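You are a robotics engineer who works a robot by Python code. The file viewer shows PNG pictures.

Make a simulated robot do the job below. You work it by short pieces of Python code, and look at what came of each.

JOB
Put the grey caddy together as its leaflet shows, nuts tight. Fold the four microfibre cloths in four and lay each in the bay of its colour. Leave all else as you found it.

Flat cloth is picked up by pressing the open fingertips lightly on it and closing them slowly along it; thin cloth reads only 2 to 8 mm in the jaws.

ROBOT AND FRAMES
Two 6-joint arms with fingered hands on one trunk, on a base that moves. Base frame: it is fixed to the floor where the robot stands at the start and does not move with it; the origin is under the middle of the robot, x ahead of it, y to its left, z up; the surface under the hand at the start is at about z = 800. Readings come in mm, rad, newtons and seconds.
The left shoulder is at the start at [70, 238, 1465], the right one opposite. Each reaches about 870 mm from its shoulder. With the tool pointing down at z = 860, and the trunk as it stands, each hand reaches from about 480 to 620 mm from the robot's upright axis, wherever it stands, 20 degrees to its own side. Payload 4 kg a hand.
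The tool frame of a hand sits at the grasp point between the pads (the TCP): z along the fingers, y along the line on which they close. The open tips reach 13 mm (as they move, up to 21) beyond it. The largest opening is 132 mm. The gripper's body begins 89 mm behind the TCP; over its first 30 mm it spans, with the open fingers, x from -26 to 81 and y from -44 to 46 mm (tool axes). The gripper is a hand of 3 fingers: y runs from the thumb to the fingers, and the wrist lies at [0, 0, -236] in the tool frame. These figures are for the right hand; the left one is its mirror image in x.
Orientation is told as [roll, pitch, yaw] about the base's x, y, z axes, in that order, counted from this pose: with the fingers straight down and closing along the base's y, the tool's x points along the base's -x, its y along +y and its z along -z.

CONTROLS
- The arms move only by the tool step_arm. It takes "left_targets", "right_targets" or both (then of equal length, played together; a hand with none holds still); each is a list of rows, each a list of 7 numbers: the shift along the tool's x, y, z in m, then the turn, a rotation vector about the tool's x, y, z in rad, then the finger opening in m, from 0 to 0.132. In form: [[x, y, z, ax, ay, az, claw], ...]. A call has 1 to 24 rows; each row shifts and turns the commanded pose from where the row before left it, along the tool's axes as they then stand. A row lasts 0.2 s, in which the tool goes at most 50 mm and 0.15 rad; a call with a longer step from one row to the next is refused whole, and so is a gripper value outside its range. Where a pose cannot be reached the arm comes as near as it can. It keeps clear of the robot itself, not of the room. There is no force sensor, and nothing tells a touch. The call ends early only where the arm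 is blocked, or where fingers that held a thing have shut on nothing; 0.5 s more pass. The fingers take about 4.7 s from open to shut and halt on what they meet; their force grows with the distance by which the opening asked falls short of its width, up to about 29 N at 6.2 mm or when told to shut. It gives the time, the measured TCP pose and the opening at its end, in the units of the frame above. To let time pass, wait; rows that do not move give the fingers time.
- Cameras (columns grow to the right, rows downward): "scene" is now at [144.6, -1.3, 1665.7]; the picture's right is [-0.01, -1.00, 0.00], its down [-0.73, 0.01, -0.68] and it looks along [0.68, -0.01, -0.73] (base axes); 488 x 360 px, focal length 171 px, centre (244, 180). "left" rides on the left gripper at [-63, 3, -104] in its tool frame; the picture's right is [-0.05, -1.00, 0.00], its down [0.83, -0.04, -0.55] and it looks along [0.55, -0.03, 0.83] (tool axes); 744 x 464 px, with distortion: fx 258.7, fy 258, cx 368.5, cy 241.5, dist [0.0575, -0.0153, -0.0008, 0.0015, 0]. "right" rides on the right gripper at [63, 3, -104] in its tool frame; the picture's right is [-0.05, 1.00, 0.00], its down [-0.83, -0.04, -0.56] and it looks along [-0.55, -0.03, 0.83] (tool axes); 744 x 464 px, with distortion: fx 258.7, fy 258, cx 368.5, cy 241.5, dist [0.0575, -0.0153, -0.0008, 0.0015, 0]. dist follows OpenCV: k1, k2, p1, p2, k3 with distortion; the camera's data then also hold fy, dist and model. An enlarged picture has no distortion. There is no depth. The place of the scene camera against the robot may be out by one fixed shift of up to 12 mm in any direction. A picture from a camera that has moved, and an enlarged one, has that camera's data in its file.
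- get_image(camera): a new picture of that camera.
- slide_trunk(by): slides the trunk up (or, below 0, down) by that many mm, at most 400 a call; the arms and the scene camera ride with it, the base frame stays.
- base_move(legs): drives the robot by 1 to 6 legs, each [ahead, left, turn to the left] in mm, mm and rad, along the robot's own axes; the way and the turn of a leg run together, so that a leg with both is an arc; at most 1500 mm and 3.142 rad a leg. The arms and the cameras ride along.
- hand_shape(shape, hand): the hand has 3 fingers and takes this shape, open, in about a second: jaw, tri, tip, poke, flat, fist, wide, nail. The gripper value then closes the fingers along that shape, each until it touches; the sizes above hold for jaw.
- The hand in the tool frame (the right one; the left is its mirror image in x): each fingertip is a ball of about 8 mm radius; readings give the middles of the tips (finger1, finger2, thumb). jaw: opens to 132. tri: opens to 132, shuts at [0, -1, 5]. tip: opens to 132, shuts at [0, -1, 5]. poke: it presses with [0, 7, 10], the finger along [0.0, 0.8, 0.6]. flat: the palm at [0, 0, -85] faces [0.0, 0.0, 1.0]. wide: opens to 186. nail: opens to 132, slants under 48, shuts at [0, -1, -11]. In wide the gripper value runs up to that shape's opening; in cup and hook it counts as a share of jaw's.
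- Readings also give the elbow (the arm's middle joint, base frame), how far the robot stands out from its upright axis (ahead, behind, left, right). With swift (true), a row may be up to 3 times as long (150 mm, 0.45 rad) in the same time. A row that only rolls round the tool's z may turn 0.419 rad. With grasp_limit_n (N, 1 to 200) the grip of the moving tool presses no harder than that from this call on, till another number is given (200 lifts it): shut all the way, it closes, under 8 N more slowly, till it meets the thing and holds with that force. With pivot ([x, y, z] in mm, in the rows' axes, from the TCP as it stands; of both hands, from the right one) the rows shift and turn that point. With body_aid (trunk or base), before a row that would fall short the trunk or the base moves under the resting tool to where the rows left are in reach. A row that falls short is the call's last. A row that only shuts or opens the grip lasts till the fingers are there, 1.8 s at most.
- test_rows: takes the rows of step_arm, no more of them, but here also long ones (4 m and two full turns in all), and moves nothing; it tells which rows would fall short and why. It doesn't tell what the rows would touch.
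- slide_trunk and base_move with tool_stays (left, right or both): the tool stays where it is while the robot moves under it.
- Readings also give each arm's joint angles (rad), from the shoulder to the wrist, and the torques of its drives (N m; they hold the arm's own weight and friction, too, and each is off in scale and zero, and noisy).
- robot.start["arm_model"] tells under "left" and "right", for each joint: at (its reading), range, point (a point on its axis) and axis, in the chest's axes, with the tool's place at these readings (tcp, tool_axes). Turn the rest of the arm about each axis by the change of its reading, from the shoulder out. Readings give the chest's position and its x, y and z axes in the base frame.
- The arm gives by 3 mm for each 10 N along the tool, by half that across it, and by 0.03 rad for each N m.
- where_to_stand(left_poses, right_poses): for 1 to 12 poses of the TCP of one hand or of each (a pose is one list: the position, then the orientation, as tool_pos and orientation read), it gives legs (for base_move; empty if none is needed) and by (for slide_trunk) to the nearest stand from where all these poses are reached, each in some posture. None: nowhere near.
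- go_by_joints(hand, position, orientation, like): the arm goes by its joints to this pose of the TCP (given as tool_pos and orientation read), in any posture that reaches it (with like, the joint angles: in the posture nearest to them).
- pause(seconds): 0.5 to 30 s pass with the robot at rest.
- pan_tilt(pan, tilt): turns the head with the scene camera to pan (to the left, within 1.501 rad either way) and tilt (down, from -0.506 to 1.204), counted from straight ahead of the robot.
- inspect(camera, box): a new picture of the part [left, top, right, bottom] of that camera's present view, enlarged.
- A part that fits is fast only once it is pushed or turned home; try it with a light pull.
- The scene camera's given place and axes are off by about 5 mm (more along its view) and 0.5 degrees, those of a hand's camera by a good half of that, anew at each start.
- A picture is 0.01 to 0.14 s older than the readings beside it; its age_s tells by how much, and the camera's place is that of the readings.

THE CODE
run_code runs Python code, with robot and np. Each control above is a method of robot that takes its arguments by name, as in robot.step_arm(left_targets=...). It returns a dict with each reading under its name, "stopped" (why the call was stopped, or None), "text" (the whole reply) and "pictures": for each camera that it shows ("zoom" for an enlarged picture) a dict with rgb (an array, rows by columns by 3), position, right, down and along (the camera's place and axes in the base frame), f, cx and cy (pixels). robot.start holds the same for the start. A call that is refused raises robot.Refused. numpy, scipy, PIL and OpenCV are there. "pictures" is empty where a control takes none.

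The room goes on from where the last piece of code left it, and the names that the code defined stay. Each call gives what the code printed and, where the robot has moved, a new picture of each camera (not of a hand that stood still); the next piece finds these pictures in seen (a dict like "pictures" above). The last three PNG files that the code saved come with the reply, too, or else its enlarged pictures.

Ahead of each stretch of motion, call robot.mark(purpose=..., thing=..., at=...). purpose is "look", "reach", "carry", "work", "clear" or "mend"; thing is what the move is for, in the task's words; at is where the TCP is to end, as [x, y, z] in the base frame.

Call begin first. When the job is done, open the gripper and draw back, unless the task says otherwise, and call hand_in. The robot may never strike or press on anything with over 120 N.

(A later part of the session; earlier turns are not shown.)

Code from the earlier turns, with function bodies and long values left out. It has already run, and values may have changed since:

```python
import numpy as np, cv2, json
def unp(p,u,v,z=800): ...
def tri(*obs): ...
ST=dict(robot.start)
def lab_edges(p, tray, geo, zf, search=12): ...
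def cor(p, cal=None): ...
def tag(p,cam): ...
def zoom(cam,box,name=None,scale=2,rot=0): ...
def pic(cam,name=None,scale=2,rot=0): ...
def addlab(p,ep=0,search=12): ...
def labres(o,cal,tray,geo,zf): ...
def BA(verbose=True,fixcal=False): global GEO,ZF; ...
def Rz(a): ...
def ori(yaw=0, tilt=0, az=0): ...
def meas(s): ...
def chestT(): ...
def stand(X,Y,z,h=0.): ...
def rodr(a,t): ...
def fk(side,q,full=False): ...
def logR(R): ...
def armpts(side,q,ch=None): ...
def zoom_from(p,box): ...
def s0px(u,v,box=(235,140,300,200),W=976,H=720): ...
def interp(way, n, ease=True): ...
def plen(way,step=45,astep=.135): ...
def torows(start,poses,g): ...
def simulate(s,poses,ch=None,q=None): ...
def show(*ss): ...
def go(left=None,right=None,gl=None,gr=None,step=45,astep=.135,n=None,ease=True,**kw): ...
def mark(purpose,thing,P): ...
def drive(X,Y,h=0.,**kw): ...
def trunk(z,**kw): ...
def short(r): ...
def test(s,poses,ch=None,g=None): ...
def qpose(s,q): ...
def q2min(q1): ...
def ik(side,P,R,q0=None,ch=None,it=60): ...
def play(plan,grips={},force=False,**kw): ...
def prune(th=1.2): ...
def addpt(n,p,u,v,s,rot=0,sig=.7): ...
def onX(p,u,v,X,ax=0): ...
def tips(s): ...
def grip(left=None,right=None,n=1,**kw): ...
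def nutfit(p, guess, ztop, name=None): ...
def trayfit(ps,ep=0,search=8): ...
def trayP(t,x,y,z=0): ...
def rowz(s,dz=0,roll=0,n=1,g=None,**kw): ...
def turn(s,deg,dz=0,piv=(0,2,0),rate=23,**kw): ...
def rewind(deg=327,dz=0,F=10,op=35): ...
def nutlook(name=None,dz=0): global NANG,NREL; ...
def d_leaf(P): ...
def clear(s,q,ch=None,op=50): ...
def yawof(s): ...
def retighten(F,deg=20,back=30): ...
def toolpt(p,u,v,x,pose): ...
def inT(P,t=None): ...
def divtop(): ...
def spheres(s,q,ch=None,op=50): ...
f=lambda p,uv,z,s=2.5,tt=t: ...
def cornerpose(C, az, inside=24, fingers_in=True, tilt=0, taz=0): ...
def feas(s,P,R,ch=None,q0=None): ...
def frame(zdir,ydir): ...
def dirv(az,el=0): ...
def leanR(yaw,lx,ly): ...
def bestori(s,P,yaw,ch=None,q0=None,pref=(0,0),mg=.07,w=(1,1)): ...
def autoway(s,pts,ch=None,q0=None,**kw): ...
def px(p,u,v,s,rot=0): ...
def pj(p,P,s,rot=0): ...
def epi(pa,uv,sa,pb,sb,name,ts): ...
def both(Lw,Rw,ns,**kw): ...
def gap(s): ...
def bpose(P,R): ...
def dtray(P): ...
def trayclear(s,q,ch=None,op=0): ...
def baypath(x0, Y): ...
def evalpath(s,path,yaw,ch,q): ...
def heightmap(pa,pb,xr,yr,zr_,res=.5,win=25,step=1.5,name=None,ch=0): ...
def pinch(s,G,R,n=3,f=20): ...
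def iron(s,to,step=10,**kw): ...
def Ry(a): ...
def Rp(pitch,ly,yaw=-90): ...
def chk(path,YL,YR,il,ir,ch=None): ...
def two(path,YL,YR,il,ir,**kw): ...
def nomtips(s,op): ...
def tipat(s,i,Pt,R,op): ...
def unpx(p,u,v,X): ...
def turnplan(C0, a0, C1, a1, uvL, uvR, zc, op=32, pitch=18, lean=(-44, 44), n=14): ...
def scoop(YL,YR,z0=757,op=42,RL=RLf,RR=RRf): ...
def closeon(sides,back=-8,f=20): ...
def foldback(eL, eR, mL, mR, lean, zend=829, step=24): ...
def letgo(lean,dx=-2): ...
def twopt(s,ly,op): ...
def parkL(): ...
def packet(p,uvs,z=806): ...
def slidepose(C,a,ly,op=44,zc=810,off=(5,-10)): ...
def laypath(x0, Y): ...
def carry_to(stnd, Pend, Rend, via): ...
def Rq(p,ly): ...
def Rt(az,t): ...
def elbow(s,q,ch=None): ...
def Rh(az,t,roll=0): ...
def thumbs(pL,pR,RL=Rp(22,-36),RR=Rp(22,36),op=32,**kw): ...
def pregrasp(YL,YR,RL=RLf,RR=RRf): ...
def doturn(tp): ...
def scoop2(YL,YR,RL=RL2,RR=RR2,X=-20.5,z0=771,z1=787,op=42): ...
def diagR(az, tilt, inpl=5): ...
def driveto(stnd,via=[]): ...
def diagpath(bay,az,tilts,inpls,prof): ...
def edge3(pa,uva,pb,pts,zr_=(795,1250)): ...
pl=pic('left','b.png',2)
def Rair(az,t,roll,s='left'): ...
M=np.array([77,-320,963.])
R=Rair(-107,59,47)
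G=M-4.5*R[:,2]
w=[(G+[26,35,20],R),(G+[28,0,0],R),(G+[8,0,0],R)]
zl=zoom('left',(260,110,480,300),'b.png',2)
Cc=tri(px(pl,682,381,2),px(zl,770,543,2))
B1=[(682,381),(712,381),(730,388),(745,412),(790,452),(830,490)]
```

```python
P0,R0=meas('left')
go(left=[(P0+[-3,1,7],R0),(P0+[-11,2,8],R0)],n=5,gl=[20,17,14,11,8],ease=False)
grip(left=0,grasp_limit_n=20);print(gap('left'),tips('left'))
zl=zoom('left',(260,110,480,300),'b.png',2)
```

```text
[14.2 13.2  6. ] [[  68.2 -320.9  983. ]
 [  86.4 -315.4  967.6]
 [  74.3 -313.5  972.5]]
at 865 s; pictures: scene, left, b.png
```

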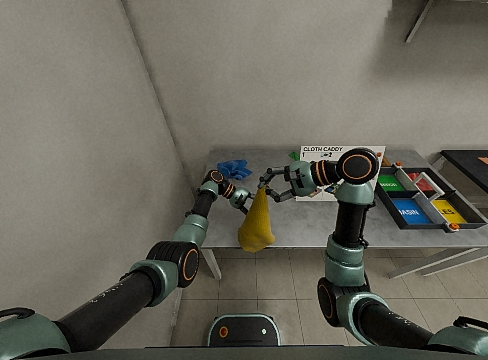

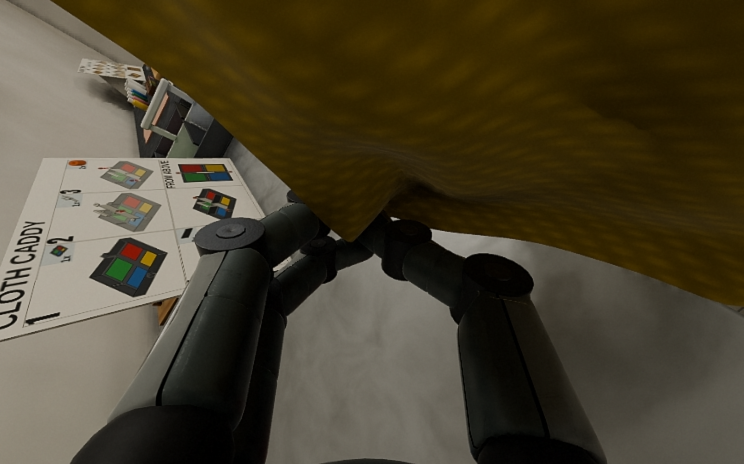

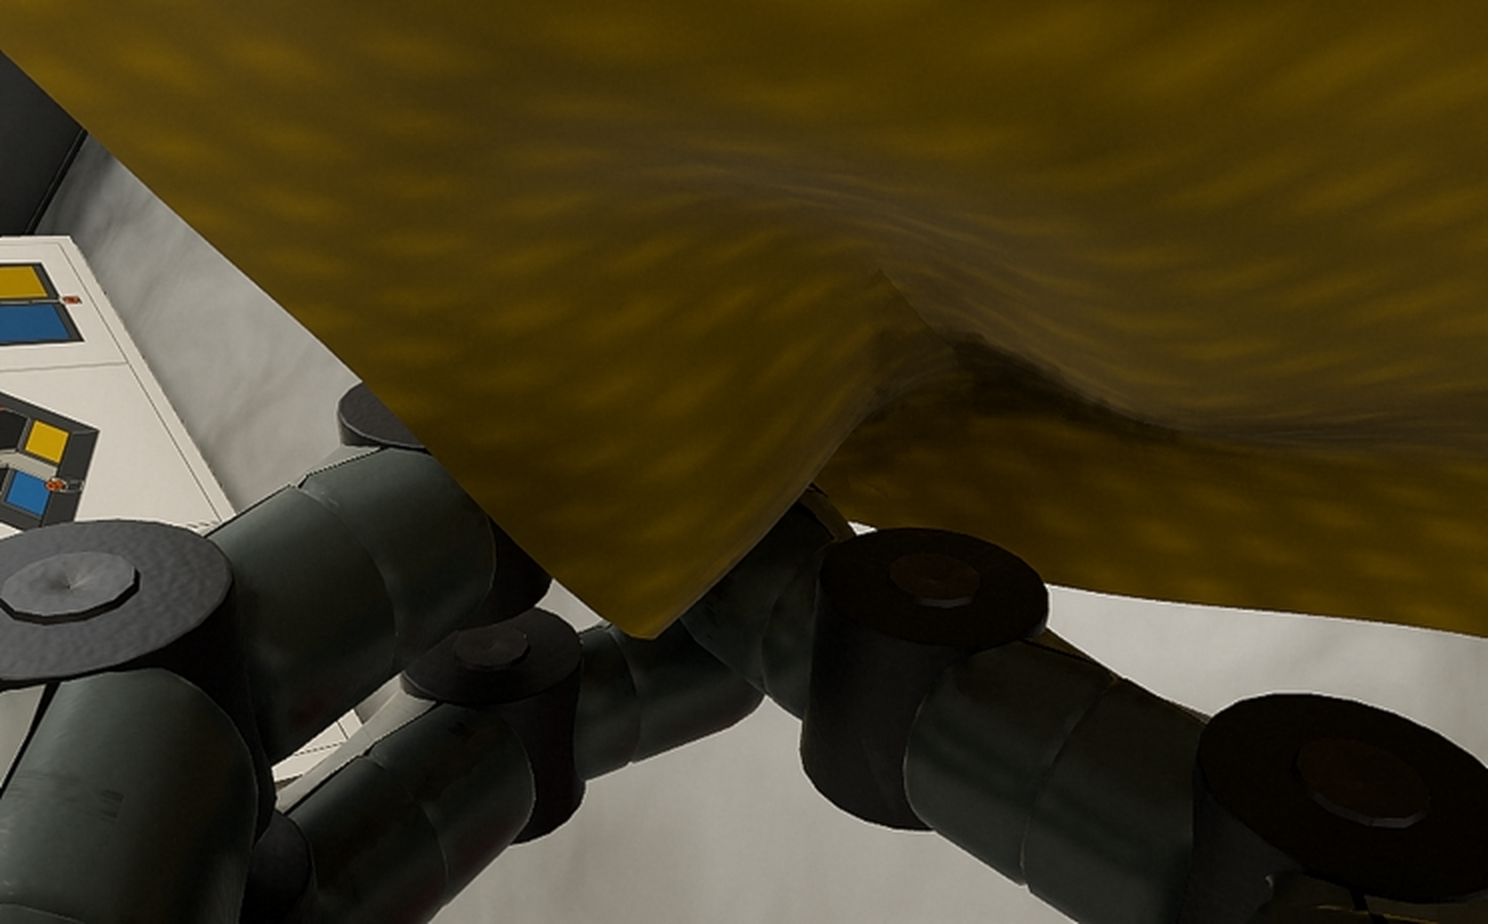

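```python
w=[([72,-245,1005],Rair(-95,58,25))]
print(np.linalg.norm(w[0][0]-meas('right')[0]),simulate('left',interp([meas('left')]+w,6))[:2])
mark('work','spread the yellow cloth',w[0][0])
go(left=w,step=18)
print(gap('left'))
zl=zoom('left',(220,80,520,320),'b.png',2);zf=zoom('scene',(215,175,305,250),'a.png',2)
```

```text
208.2810781331309 (0.005325289551094092, 0.02049924655567767)
[13.4 13.2  5.4]
at 867 s; pictures: scene, left, b.png, a.png
```

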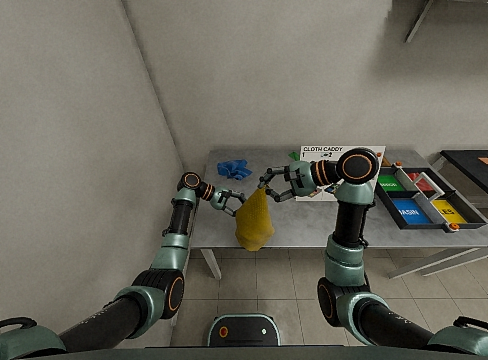

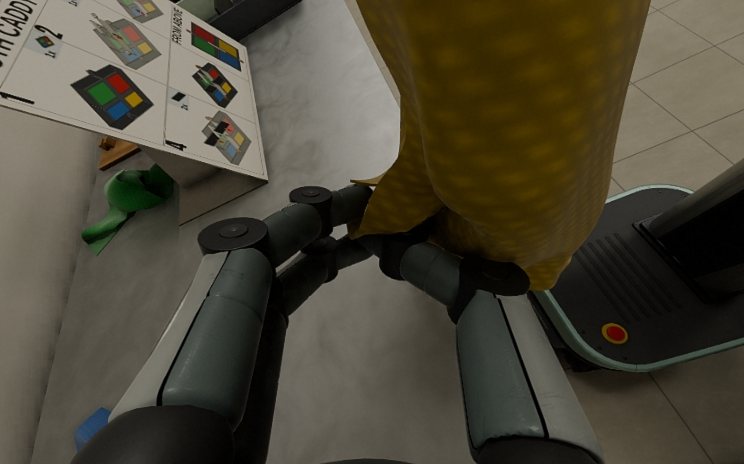

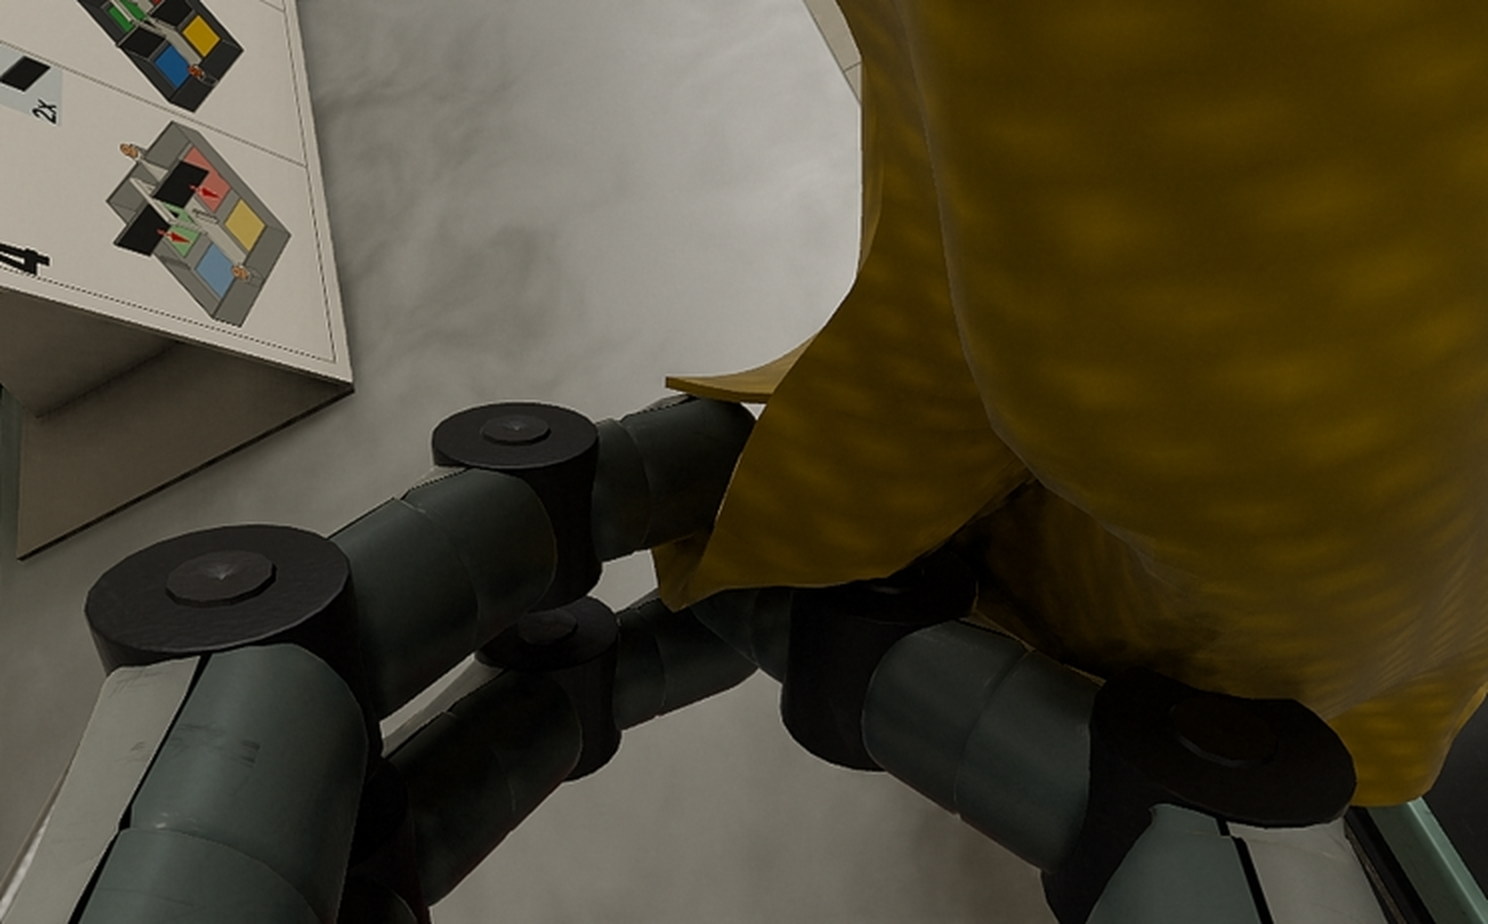

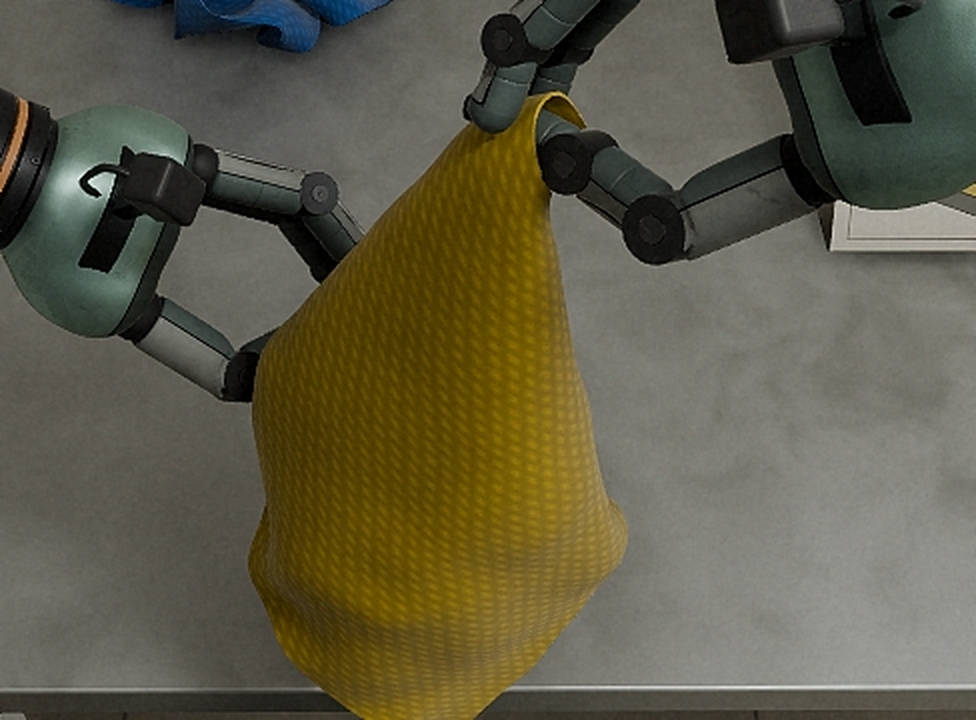

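```python
YL,YR=-128,-352
Lw=[([65,-175,1050],Rp(10,-52)),([50,YL,1095],Rp(18,-42))]
Rw=[([35,-330,1150],Rp(20,45,-10)),([50,YR,1095],Rp(18,42,65))]
pl_=both(Lw,Rw,[9,10])
print([round(np.linalg.norm(a[0]-b[0])) for a,b in zip(pl_['left'],pl_['right'])],simulate('right',pl_['right'])[:2],simulate('left',pl_['left'])[:2])
play(pl_)
print(gap('left'),gap('right'))
zf=zoom('scene',(190,160,300,250),'a.png',2)
```

```text
[201, 195, 190, 186, 183, 182, 182, 184, 187, 187, 188, 190, 193, 197, 201, 206, 211, 217, 224] (0.0022209707051328467, 0.07077461163701515) (0.0886925215626763, 0.08013229707011044)
[13.  13.1  4.4] [16.6 16.1  9.6]
at 872 s; pictures: scene, right, left, a.png
```

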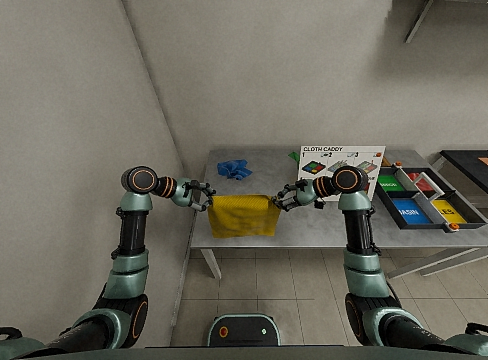

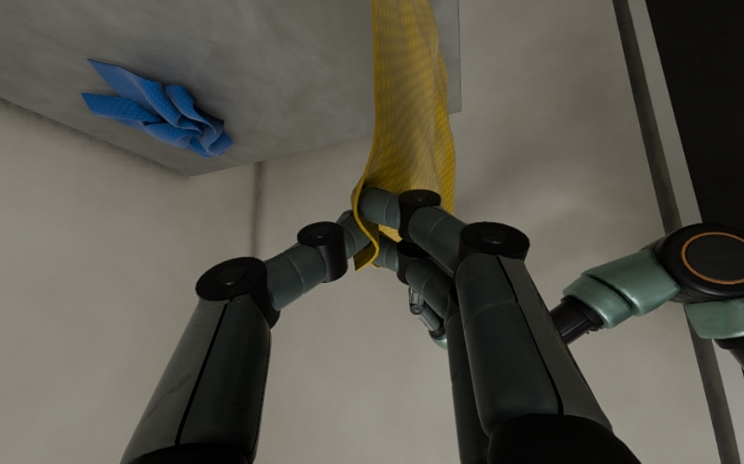

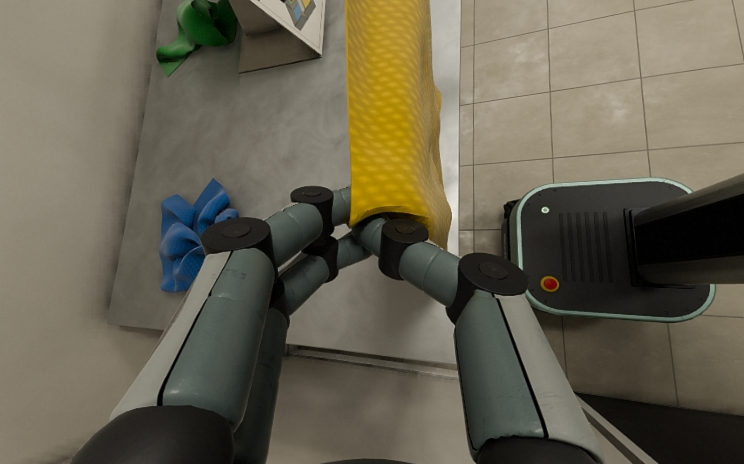

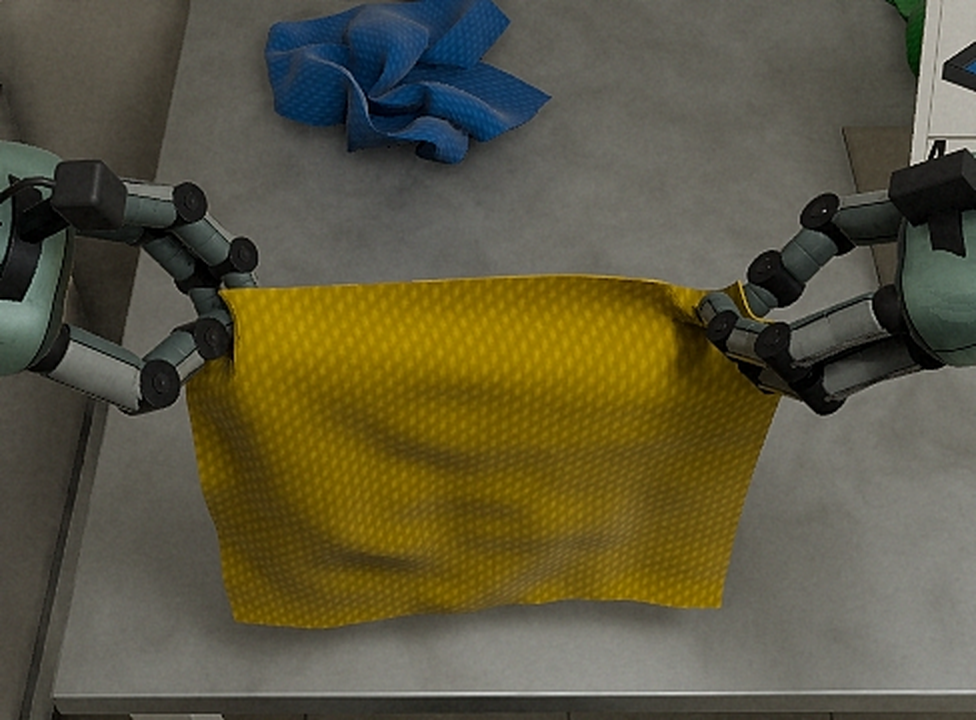

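```python
YL,YR=-118,-360
def two2(path,YL,YR,il,ir,yl=-90,yr=-90,**kw):
    return go(left=[([X,YL,z],Rp(p,il,yl)) for X,z,p in path],right=[([X,YR,z],Rp(p,ir,yr)) for X,z,p in path],**kw)
two2([(-40,1080,15)],YL,YR,-42,42,-90,75,step=22)
print(gap('left'),gap('right'))
zf=zoom('scene',(185,185,305,275),'a.png',2);zl=zoom('left',(260,110,480,300),'b.png',2);zr=zoom('right',(260,110,480,300),'c.png',2)
```

```text
[13.  13.1  4.4] [16.1 16.1  9.4]
at 876 s; pictures: scene, right, left, a.png, b.png, c.png
```

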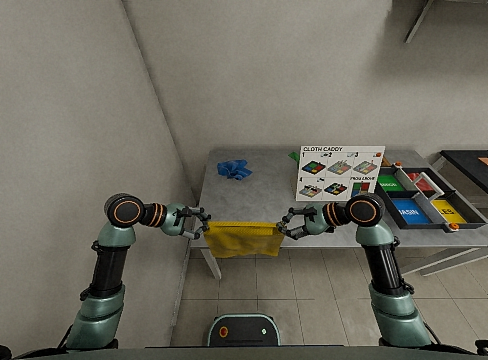

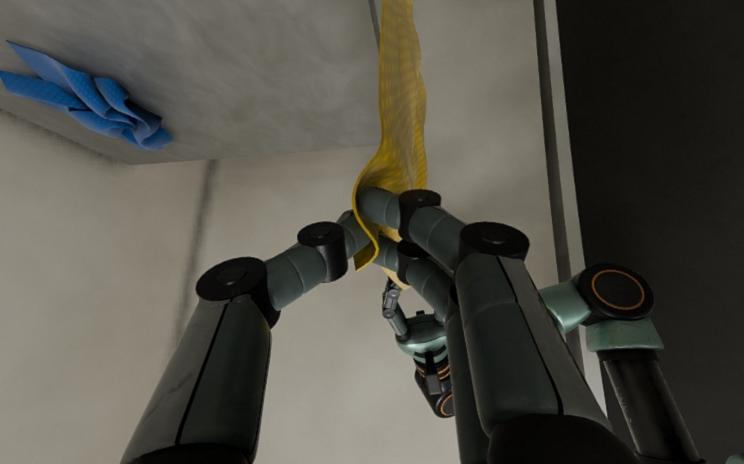

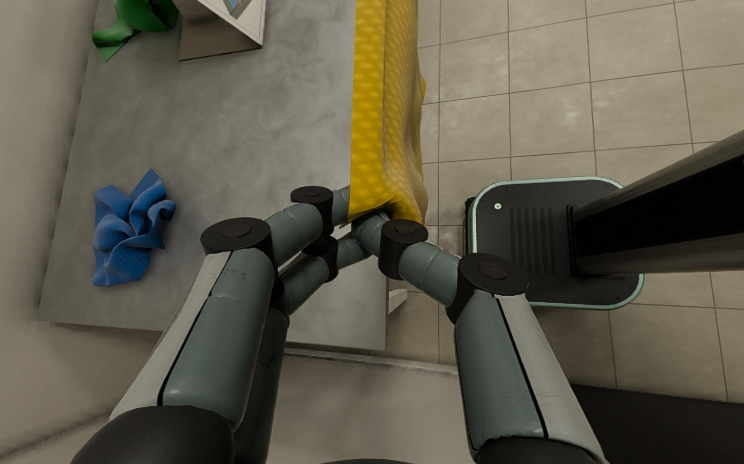

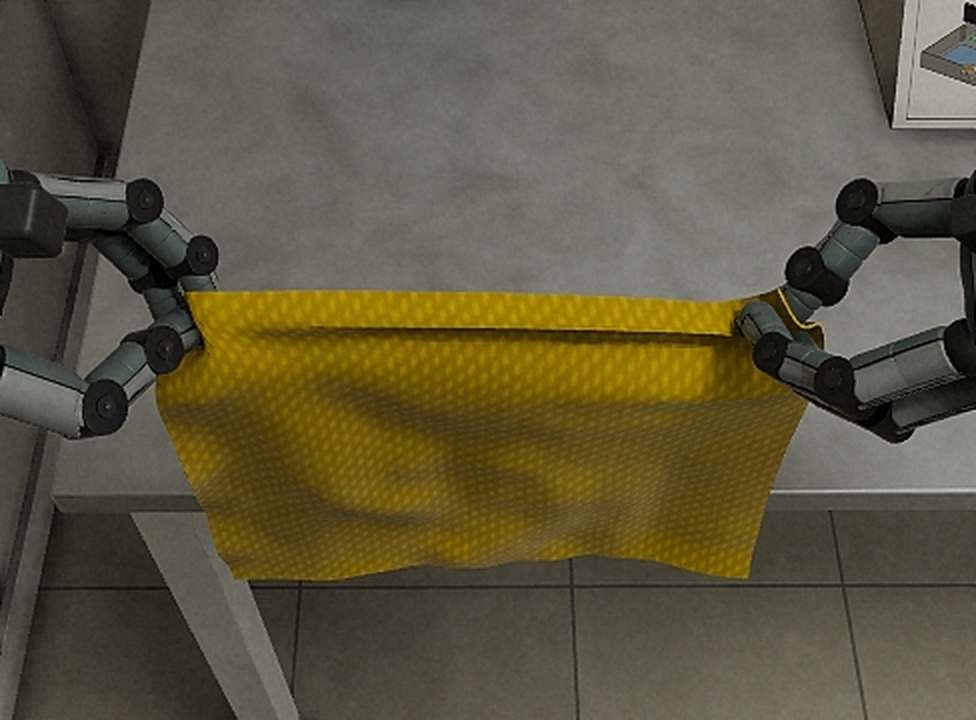

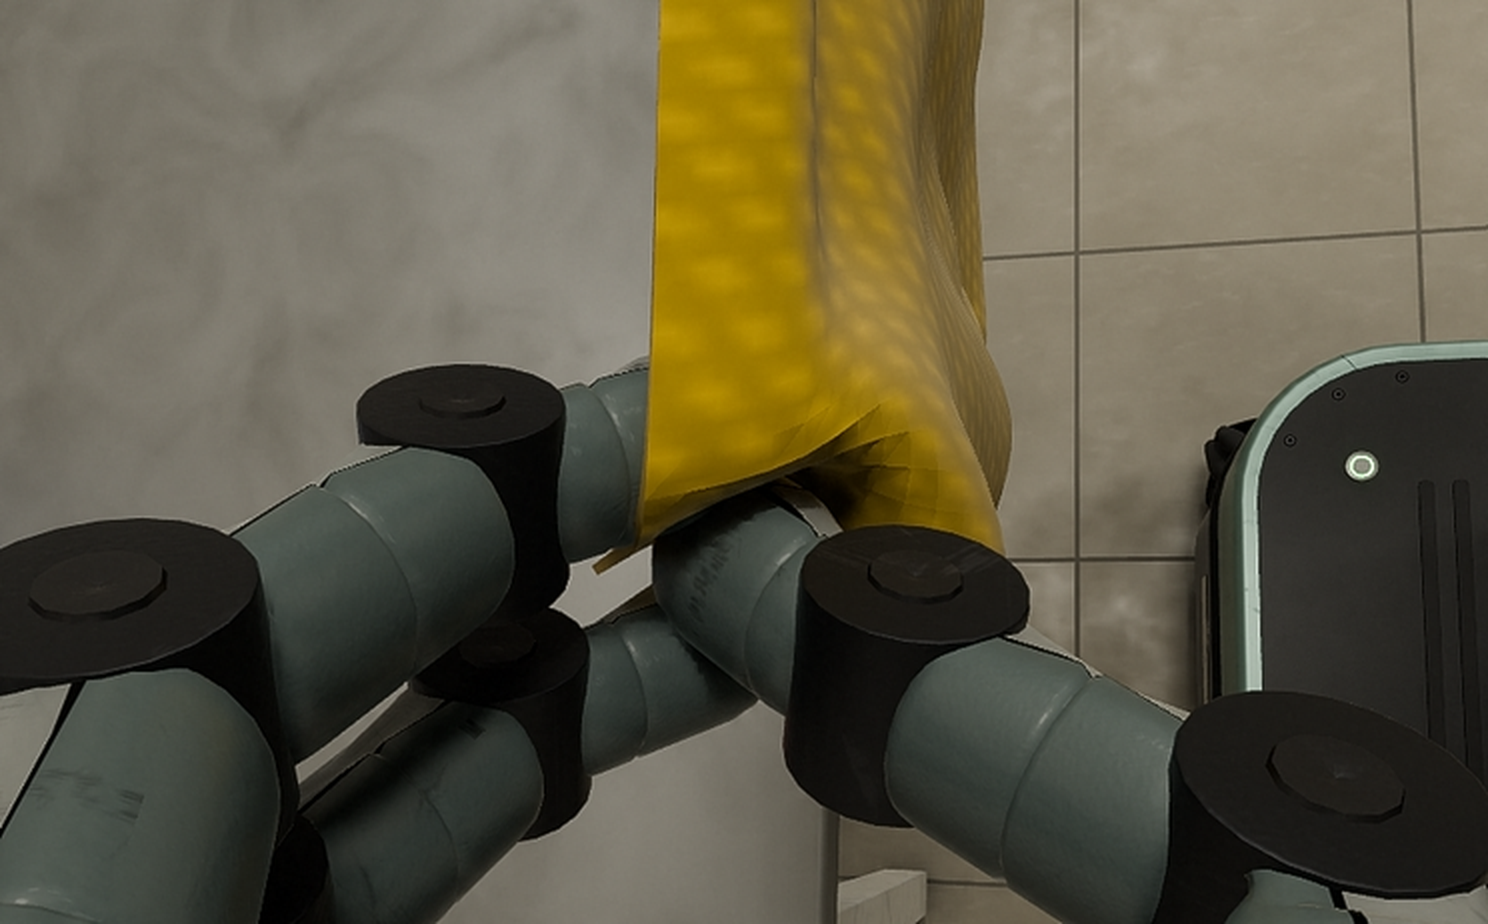

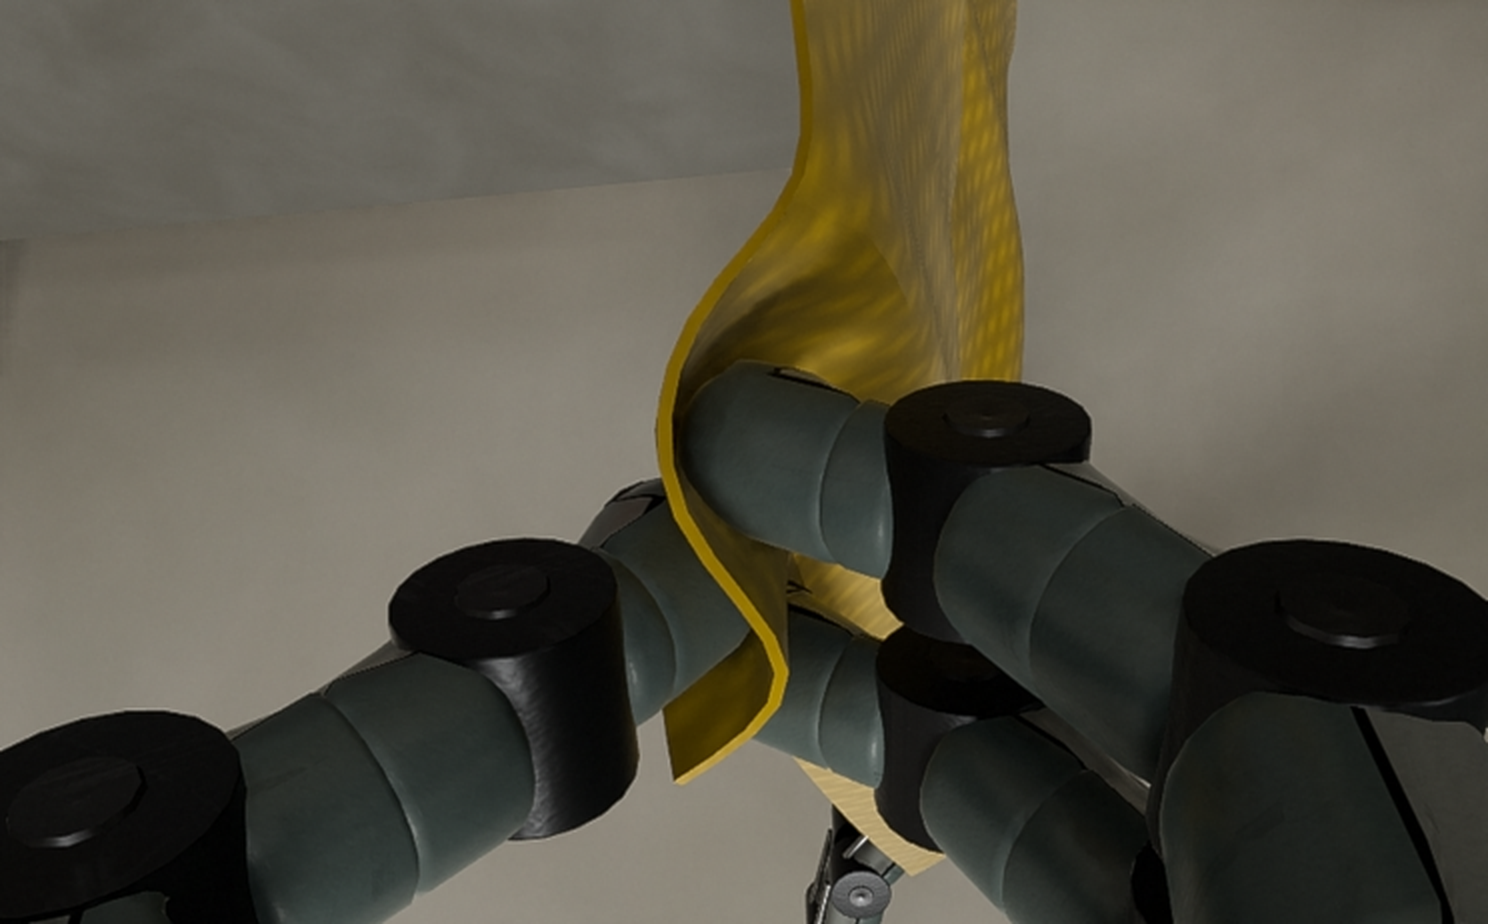

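```python
def lowest(s,P,R,op):
    m,q=feas(s,P,R,None,ST[s+'_joint angles']);S=spheres(s,q,None,op);return round(m,2),min((round(p[2]-r,1),n) for p,r,n in S)
print(lowest('left',[50,-118,829],Rp(58,-42),0),lowest('left',[50,-118,833],Rp(55,-42),16))
for p in (58,50,45):
    print(p,lowest('right',[50,-358,829],Rp(p,42,78),0),lowest('right',[50,-358,833],Rp(p-3,42,78),16))
YL,YR=-120,-358
path=[(-55,1005,15),(0,985,15),(70,975,20),(130,958,25),(180,930,30)]
print([round(feas('right',[X,YR,z],Rp(p,42,76),None,ST['right_joint angles'])[0],2) for X,z,p in path])
mark('work','fold the yellow cloth',[180,YR,930])
two2(path,YL,YR,-42,42,-90,76,step=28)
print(gap('left'),gap('right'))
zf=zoom('scene',(190,180,300,262),'a.png',2);pl=pic('left');pr=pic('right')
```

```text
(0.25, (np.float64(802.3), 'finger')) (0.25, (np.float64(805.7), 'finger'))
58 (-3.06, (np.float64(822.6), 'cam')) (-2.87, (np.float64(824.5), 'cam'))
50 (-2.62, (np.float64(820.7), 'finger')) (-2.41, (np.float64(821.4), 'finger'))
45 (-2.33, (np.float64(816.5), 'finger')) (-2.12, (np.float64(818.0), 'finger'))
[0.27, 0.19, 0.05, -0.31, -0.91]
Traceback (most recent call last):
  File "code371", line 11, in <module>
    two2(path,YL,YR,-42,42,-90,76,step=28)
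    ~~~~^^^^^^^^^^^^^^^^^^^^^^^^^^^^^^^^^^
  File "code370", line 4, in two2
    return go(left=[([X,YL,z],Rp(p,il,yl)) for X,z,p in path],right=[([X,YR,z],Rp(p,ir,yr)) for X,z,p in path],**kw)
  File "code17", line 48, in go
    return play({s:interp(w,N,ease) for s,w in ways.items()},dict(left=gl,right=gr),**kw)
  File "code20", line 27, in play
    if t: raise Exception(f'{s} path out of reach ({w:.0f}): {t}')
          ^^^^^^^^^^^^^^^^^^^^^^^^^^^^^^^^^^^^^^^^^^^^^^^^^^^^^^^^
Exception: right path out of reach (91): row 10, 11, 12, 13 (row 10: joint 6 at its end (1 is at the shoulder); short by 19.0 mm and 0.035 rad; another posture of the arm reaches the last pose; with body_aid the robot looks for a place from which the rows are in reach)
at 876 s; pictures: scene
```

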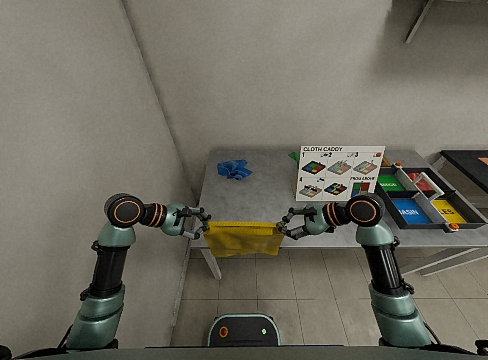

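```python
def maxyaw(P,p,ly):
    for y in range(85,0,-5):
        if feas('right',P,Rp(p,ly,y),None,ST['right_joint angles'])[0]>.08: return y
for X,z,p in[(0,985,15),(70,975,18),(130,958,20),(180,930,20),(180,930,30),(150,905,25),(115,880,28),(80,850,30),(50,826,30),(50,826,40),(50,826,55)]:
    print(X,z,p,[maxyaw([X,YR,z],p,ly) for ly in(25,33,42)])
```

```text
0 985 15 [80, 80, 80]
70 975 18 [75, 75, 75]
130 958 20 [75, 70, 65]
180 930 20 [70, 65, 60]
180 930 30 [65, 60, 50]
150 905 25 [65, 60, 55]
115 880 28 [65, 60, 50]
80 850 30 [60, 55, 45]
50 826 30 [60, 50, 40]
50 826 40 [50, 40, 30]
50 826 55 [20, 10, None]
at 876 s; pictures: none, as the robot has not moved
```

```python
print(lowest('right',[50,-358,826],Rp(30,28,55),0),lowest('right',[50,-358,830],Rp(28,28,55),16))
Lw=[([X,YL,z],Rp(p,-42)) for X,z,p in path]
Rw=[([X,YR,z],Rp(p,l,y)) for (X,z,_),p,l,y in zip(path,(15,15,18,20,22),(42,40,36,32,28),(75,75,72,68,62))]
pl_=both(Lw,Rw,[3,2,3,2,3]);print(simulate('right',pl_['right'])[:2])
play(pl_)
print(gap('left'),gap('right'))
zf=zoom('scene',(190,180,300,262),'a.png',2);pl=pic('left');pr=pic('right')
```

```text
(0.13, (np.float64(805.4), 'finger')) (0.15, (np.float64(808.5), 'finger'))
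(0.010270094263195261, 0.18249763994061396)
[13.  13.1  4.4] [16.2 16.1  9.4]
at 880 s; pictures: scene, right, left, a.png
```

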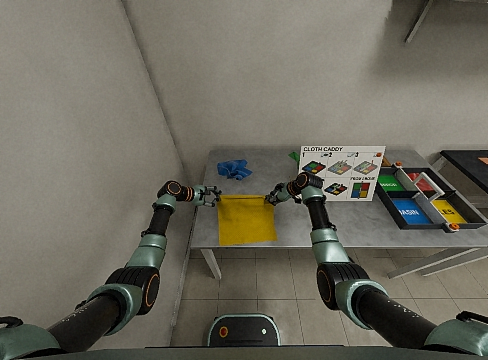

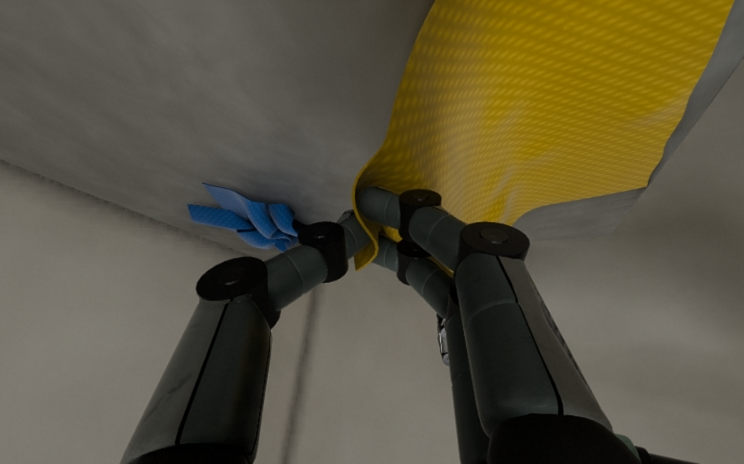

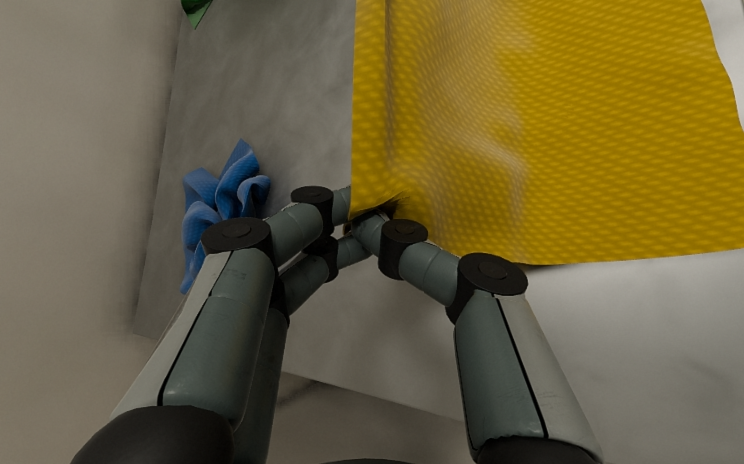

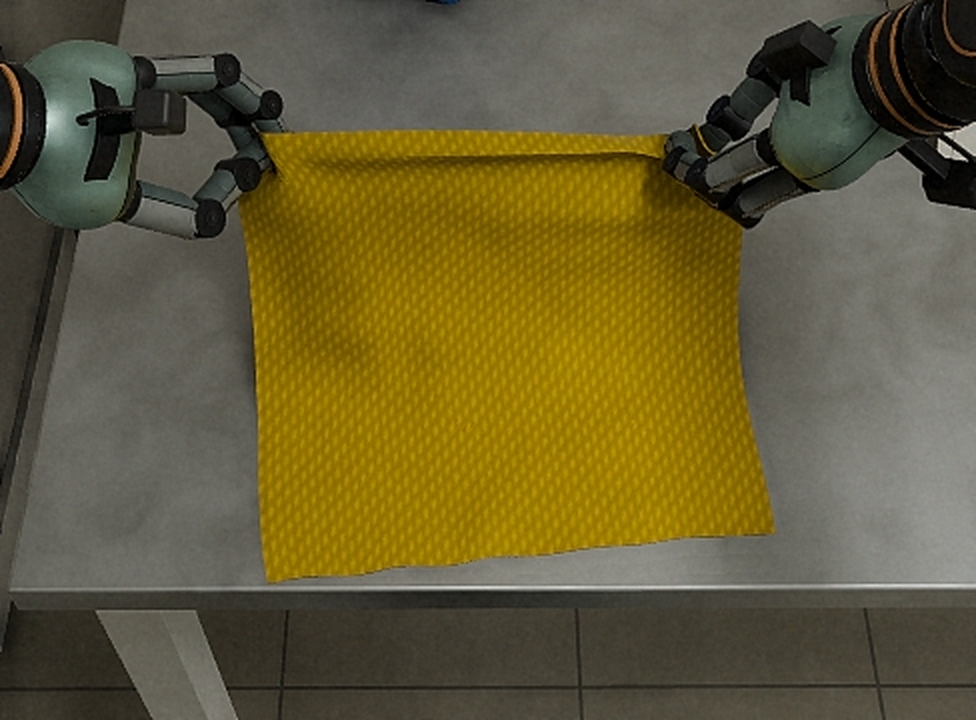

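```python
print(unp(*px(zf,268,583,2),802),unp(*px(zf,776,533,2),802))
PL,RL=meas('left');PR,RR=meas('right')
go(left=[(PL+[42,-4,0],RL)],right=[(PR+[28,-4,0],RR)],n=4)
zf=zoom('scene',(190,180,300,262),'a.png',2);pl=pic('left');pr=pic('right')
```

```text
[  -4.2 -127.3  802. ] [  21.3 -395.2  802. ]
at 881 s; pictures: scene, right, left, a.png
```

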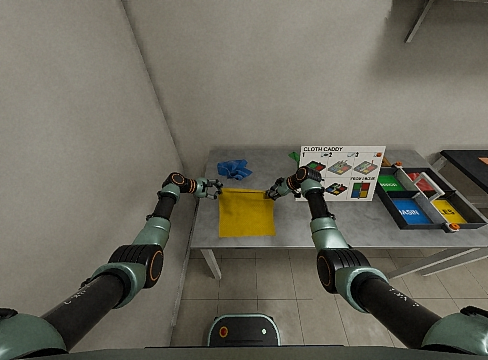

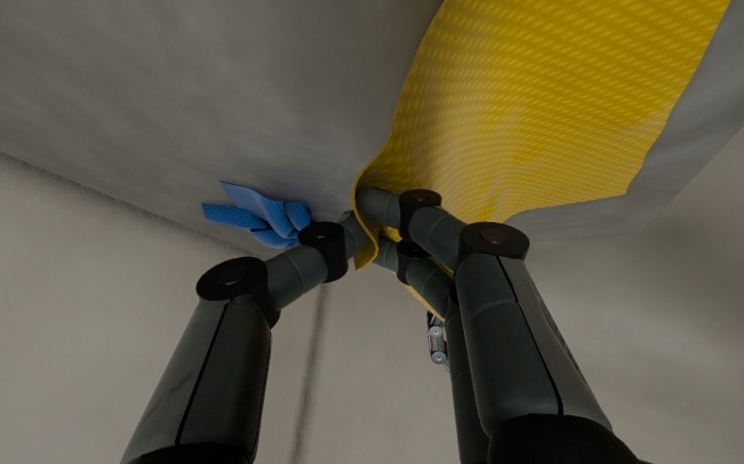

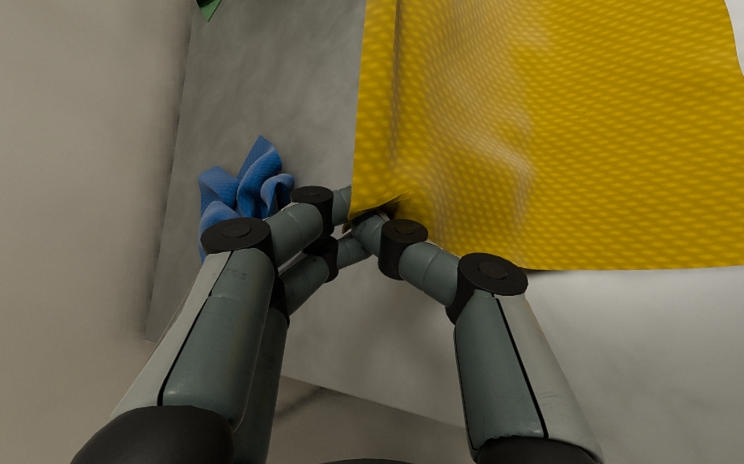

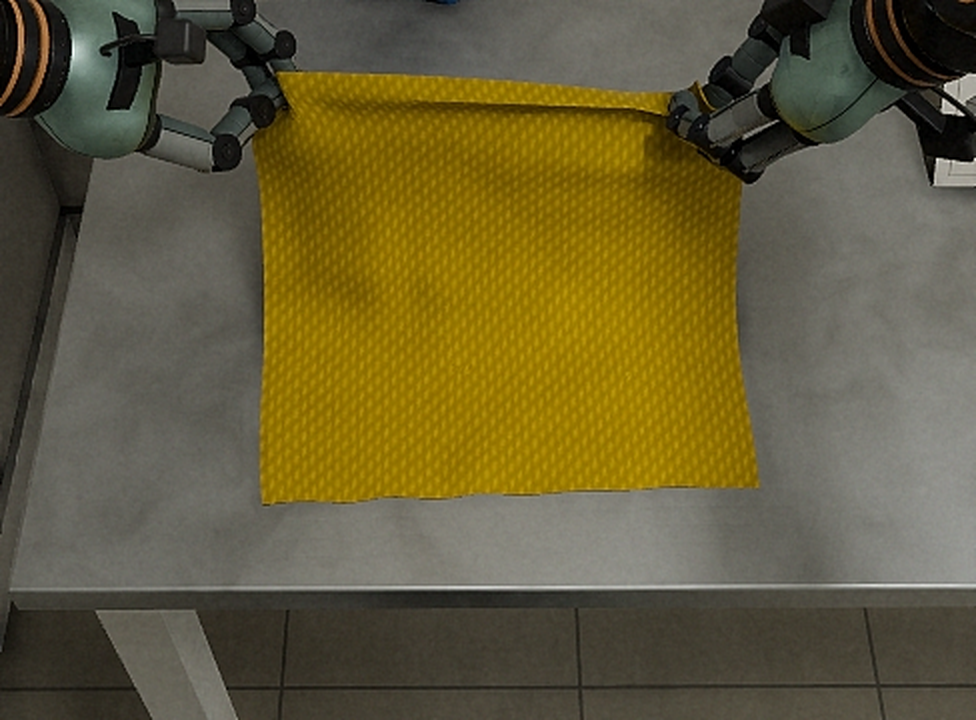

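```python
eL=unp(*px(zf,262,504,2),802);eR=unp(*px(zf,760,487,2),802);print(eL,eR,np.linalg.norm(eL-eR))
TL=eL[:2]+[13,-10];TR=eR[:2]+[26,23];print(np.linalg.norm(TL-TR))
PL,RL=meas('left');PR,RR=meas('right')
prof=[(108,905),(70,880),(30,850),(0,829)]
Lw=[([TL[0]+dx,PL[1]+(TL[1]-PL[1])*min(1,(k+1)/3),z],Rp(p,-42)) for k,((dx,z),p) in enumerate(zip(prof,(38,44,52,58)))]
Rw=[([TR[0]+dx,PR[1]+(TR[1]-PR[1])*min(1,(k+1)/3),z-(3 if k==3 else 0)],Rp(p,28,y)) for k,((dx,z),p,y) in enumerate(zip(prof,(25,28,30,31),(61,59,57,55)))]
pl_=both(Lw,Rw,[3,2,2,2]);print(simulate('right',pl_['right'])[:2])
play(pl_)
print(gap('left'),gap('right'))
zf=zoom('scene',(190,190,300,272),'a.png',2);pl=pic('left');pr=pic('right')
```

```text
[  38.5 -120.4  802. ] [  47.1 -390.   802. ] 269.74220329011234
237.58713565830513
(0.0074583134435849035, 0.10491979128216045)
[13.  13.1  4.4] [15.8 16.1  9.4]
at 884 s; pictures: scene, right, left, a.png
```

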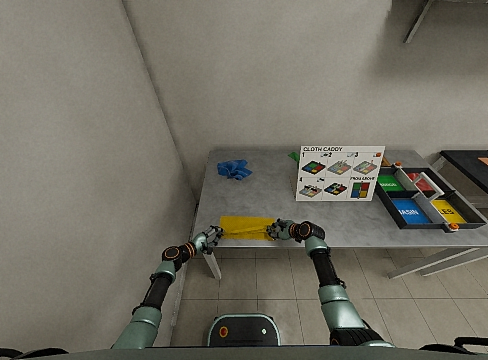

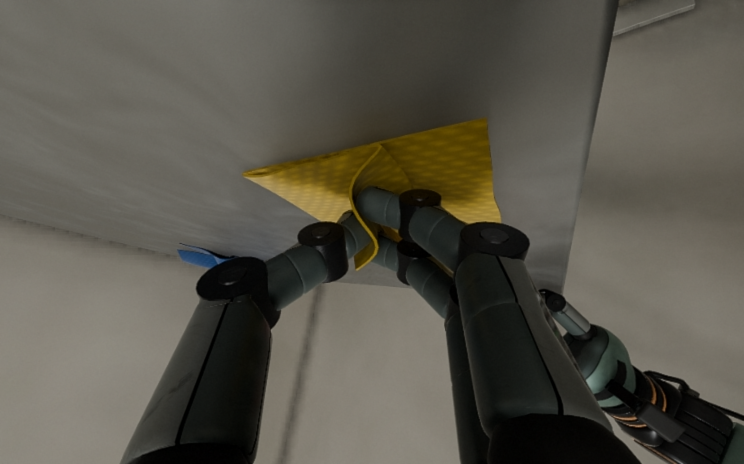

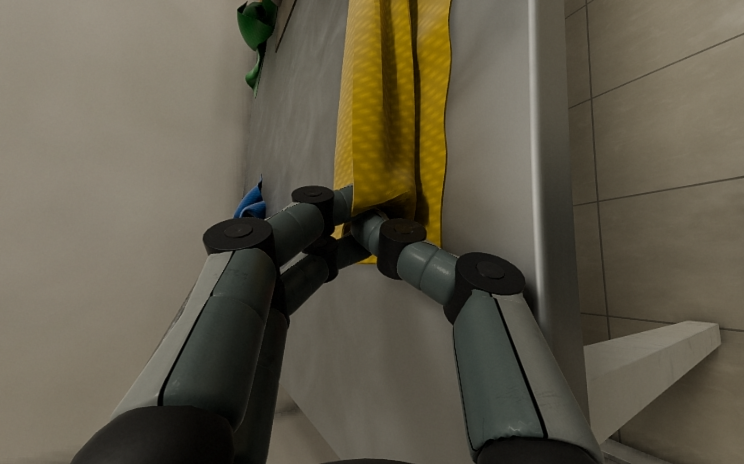

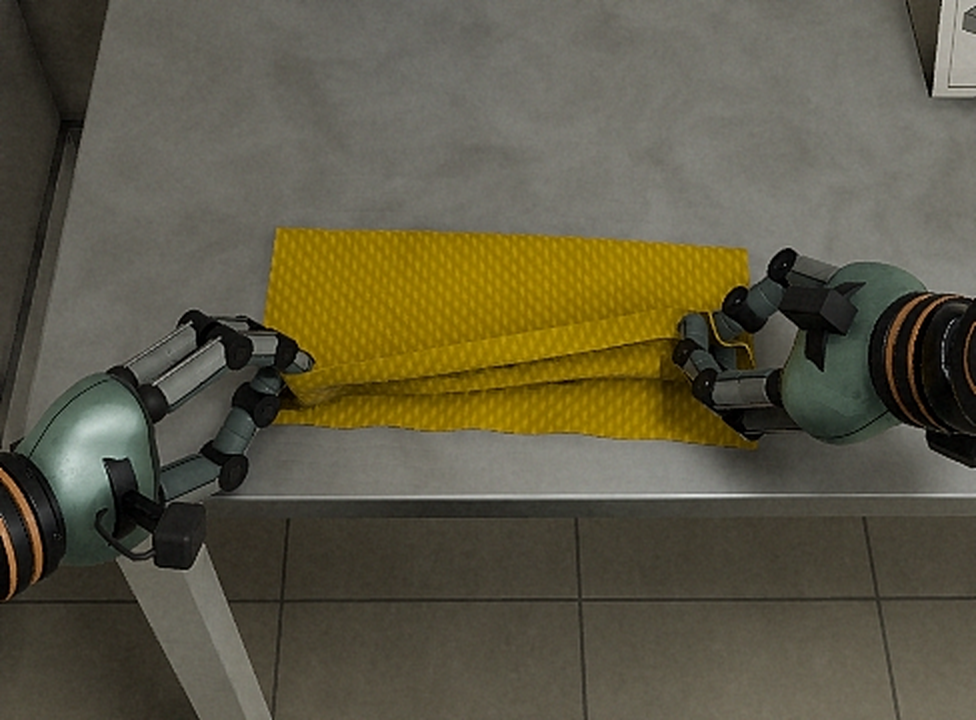

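```python
mark('mend','yellow cloth',[205,-365,935])
Lw=[([70,-130,890],Rp(42,-42)),([130,-130,935],Rp(32,-42)),([205,-130,935],Rp(28,-42))]
Rw=[([85,-366,885],Rp(27,28,59)),([140,-366,925],Rp(24,28,61)),([210,-366,922],Rp(22,28,62))]
play(both(Lw,Rw,[3,3,3]))
print(gap('left'),gap('right'))
zf=zoom('scene',(190,180,300,262),'a.png',2);pl=pic('left');pr=pic('right')
```

```text
[13.  13.1  4.4] [16.  16.1  9.5]
at 886 s; pictures: scene, right, left, a.png
```

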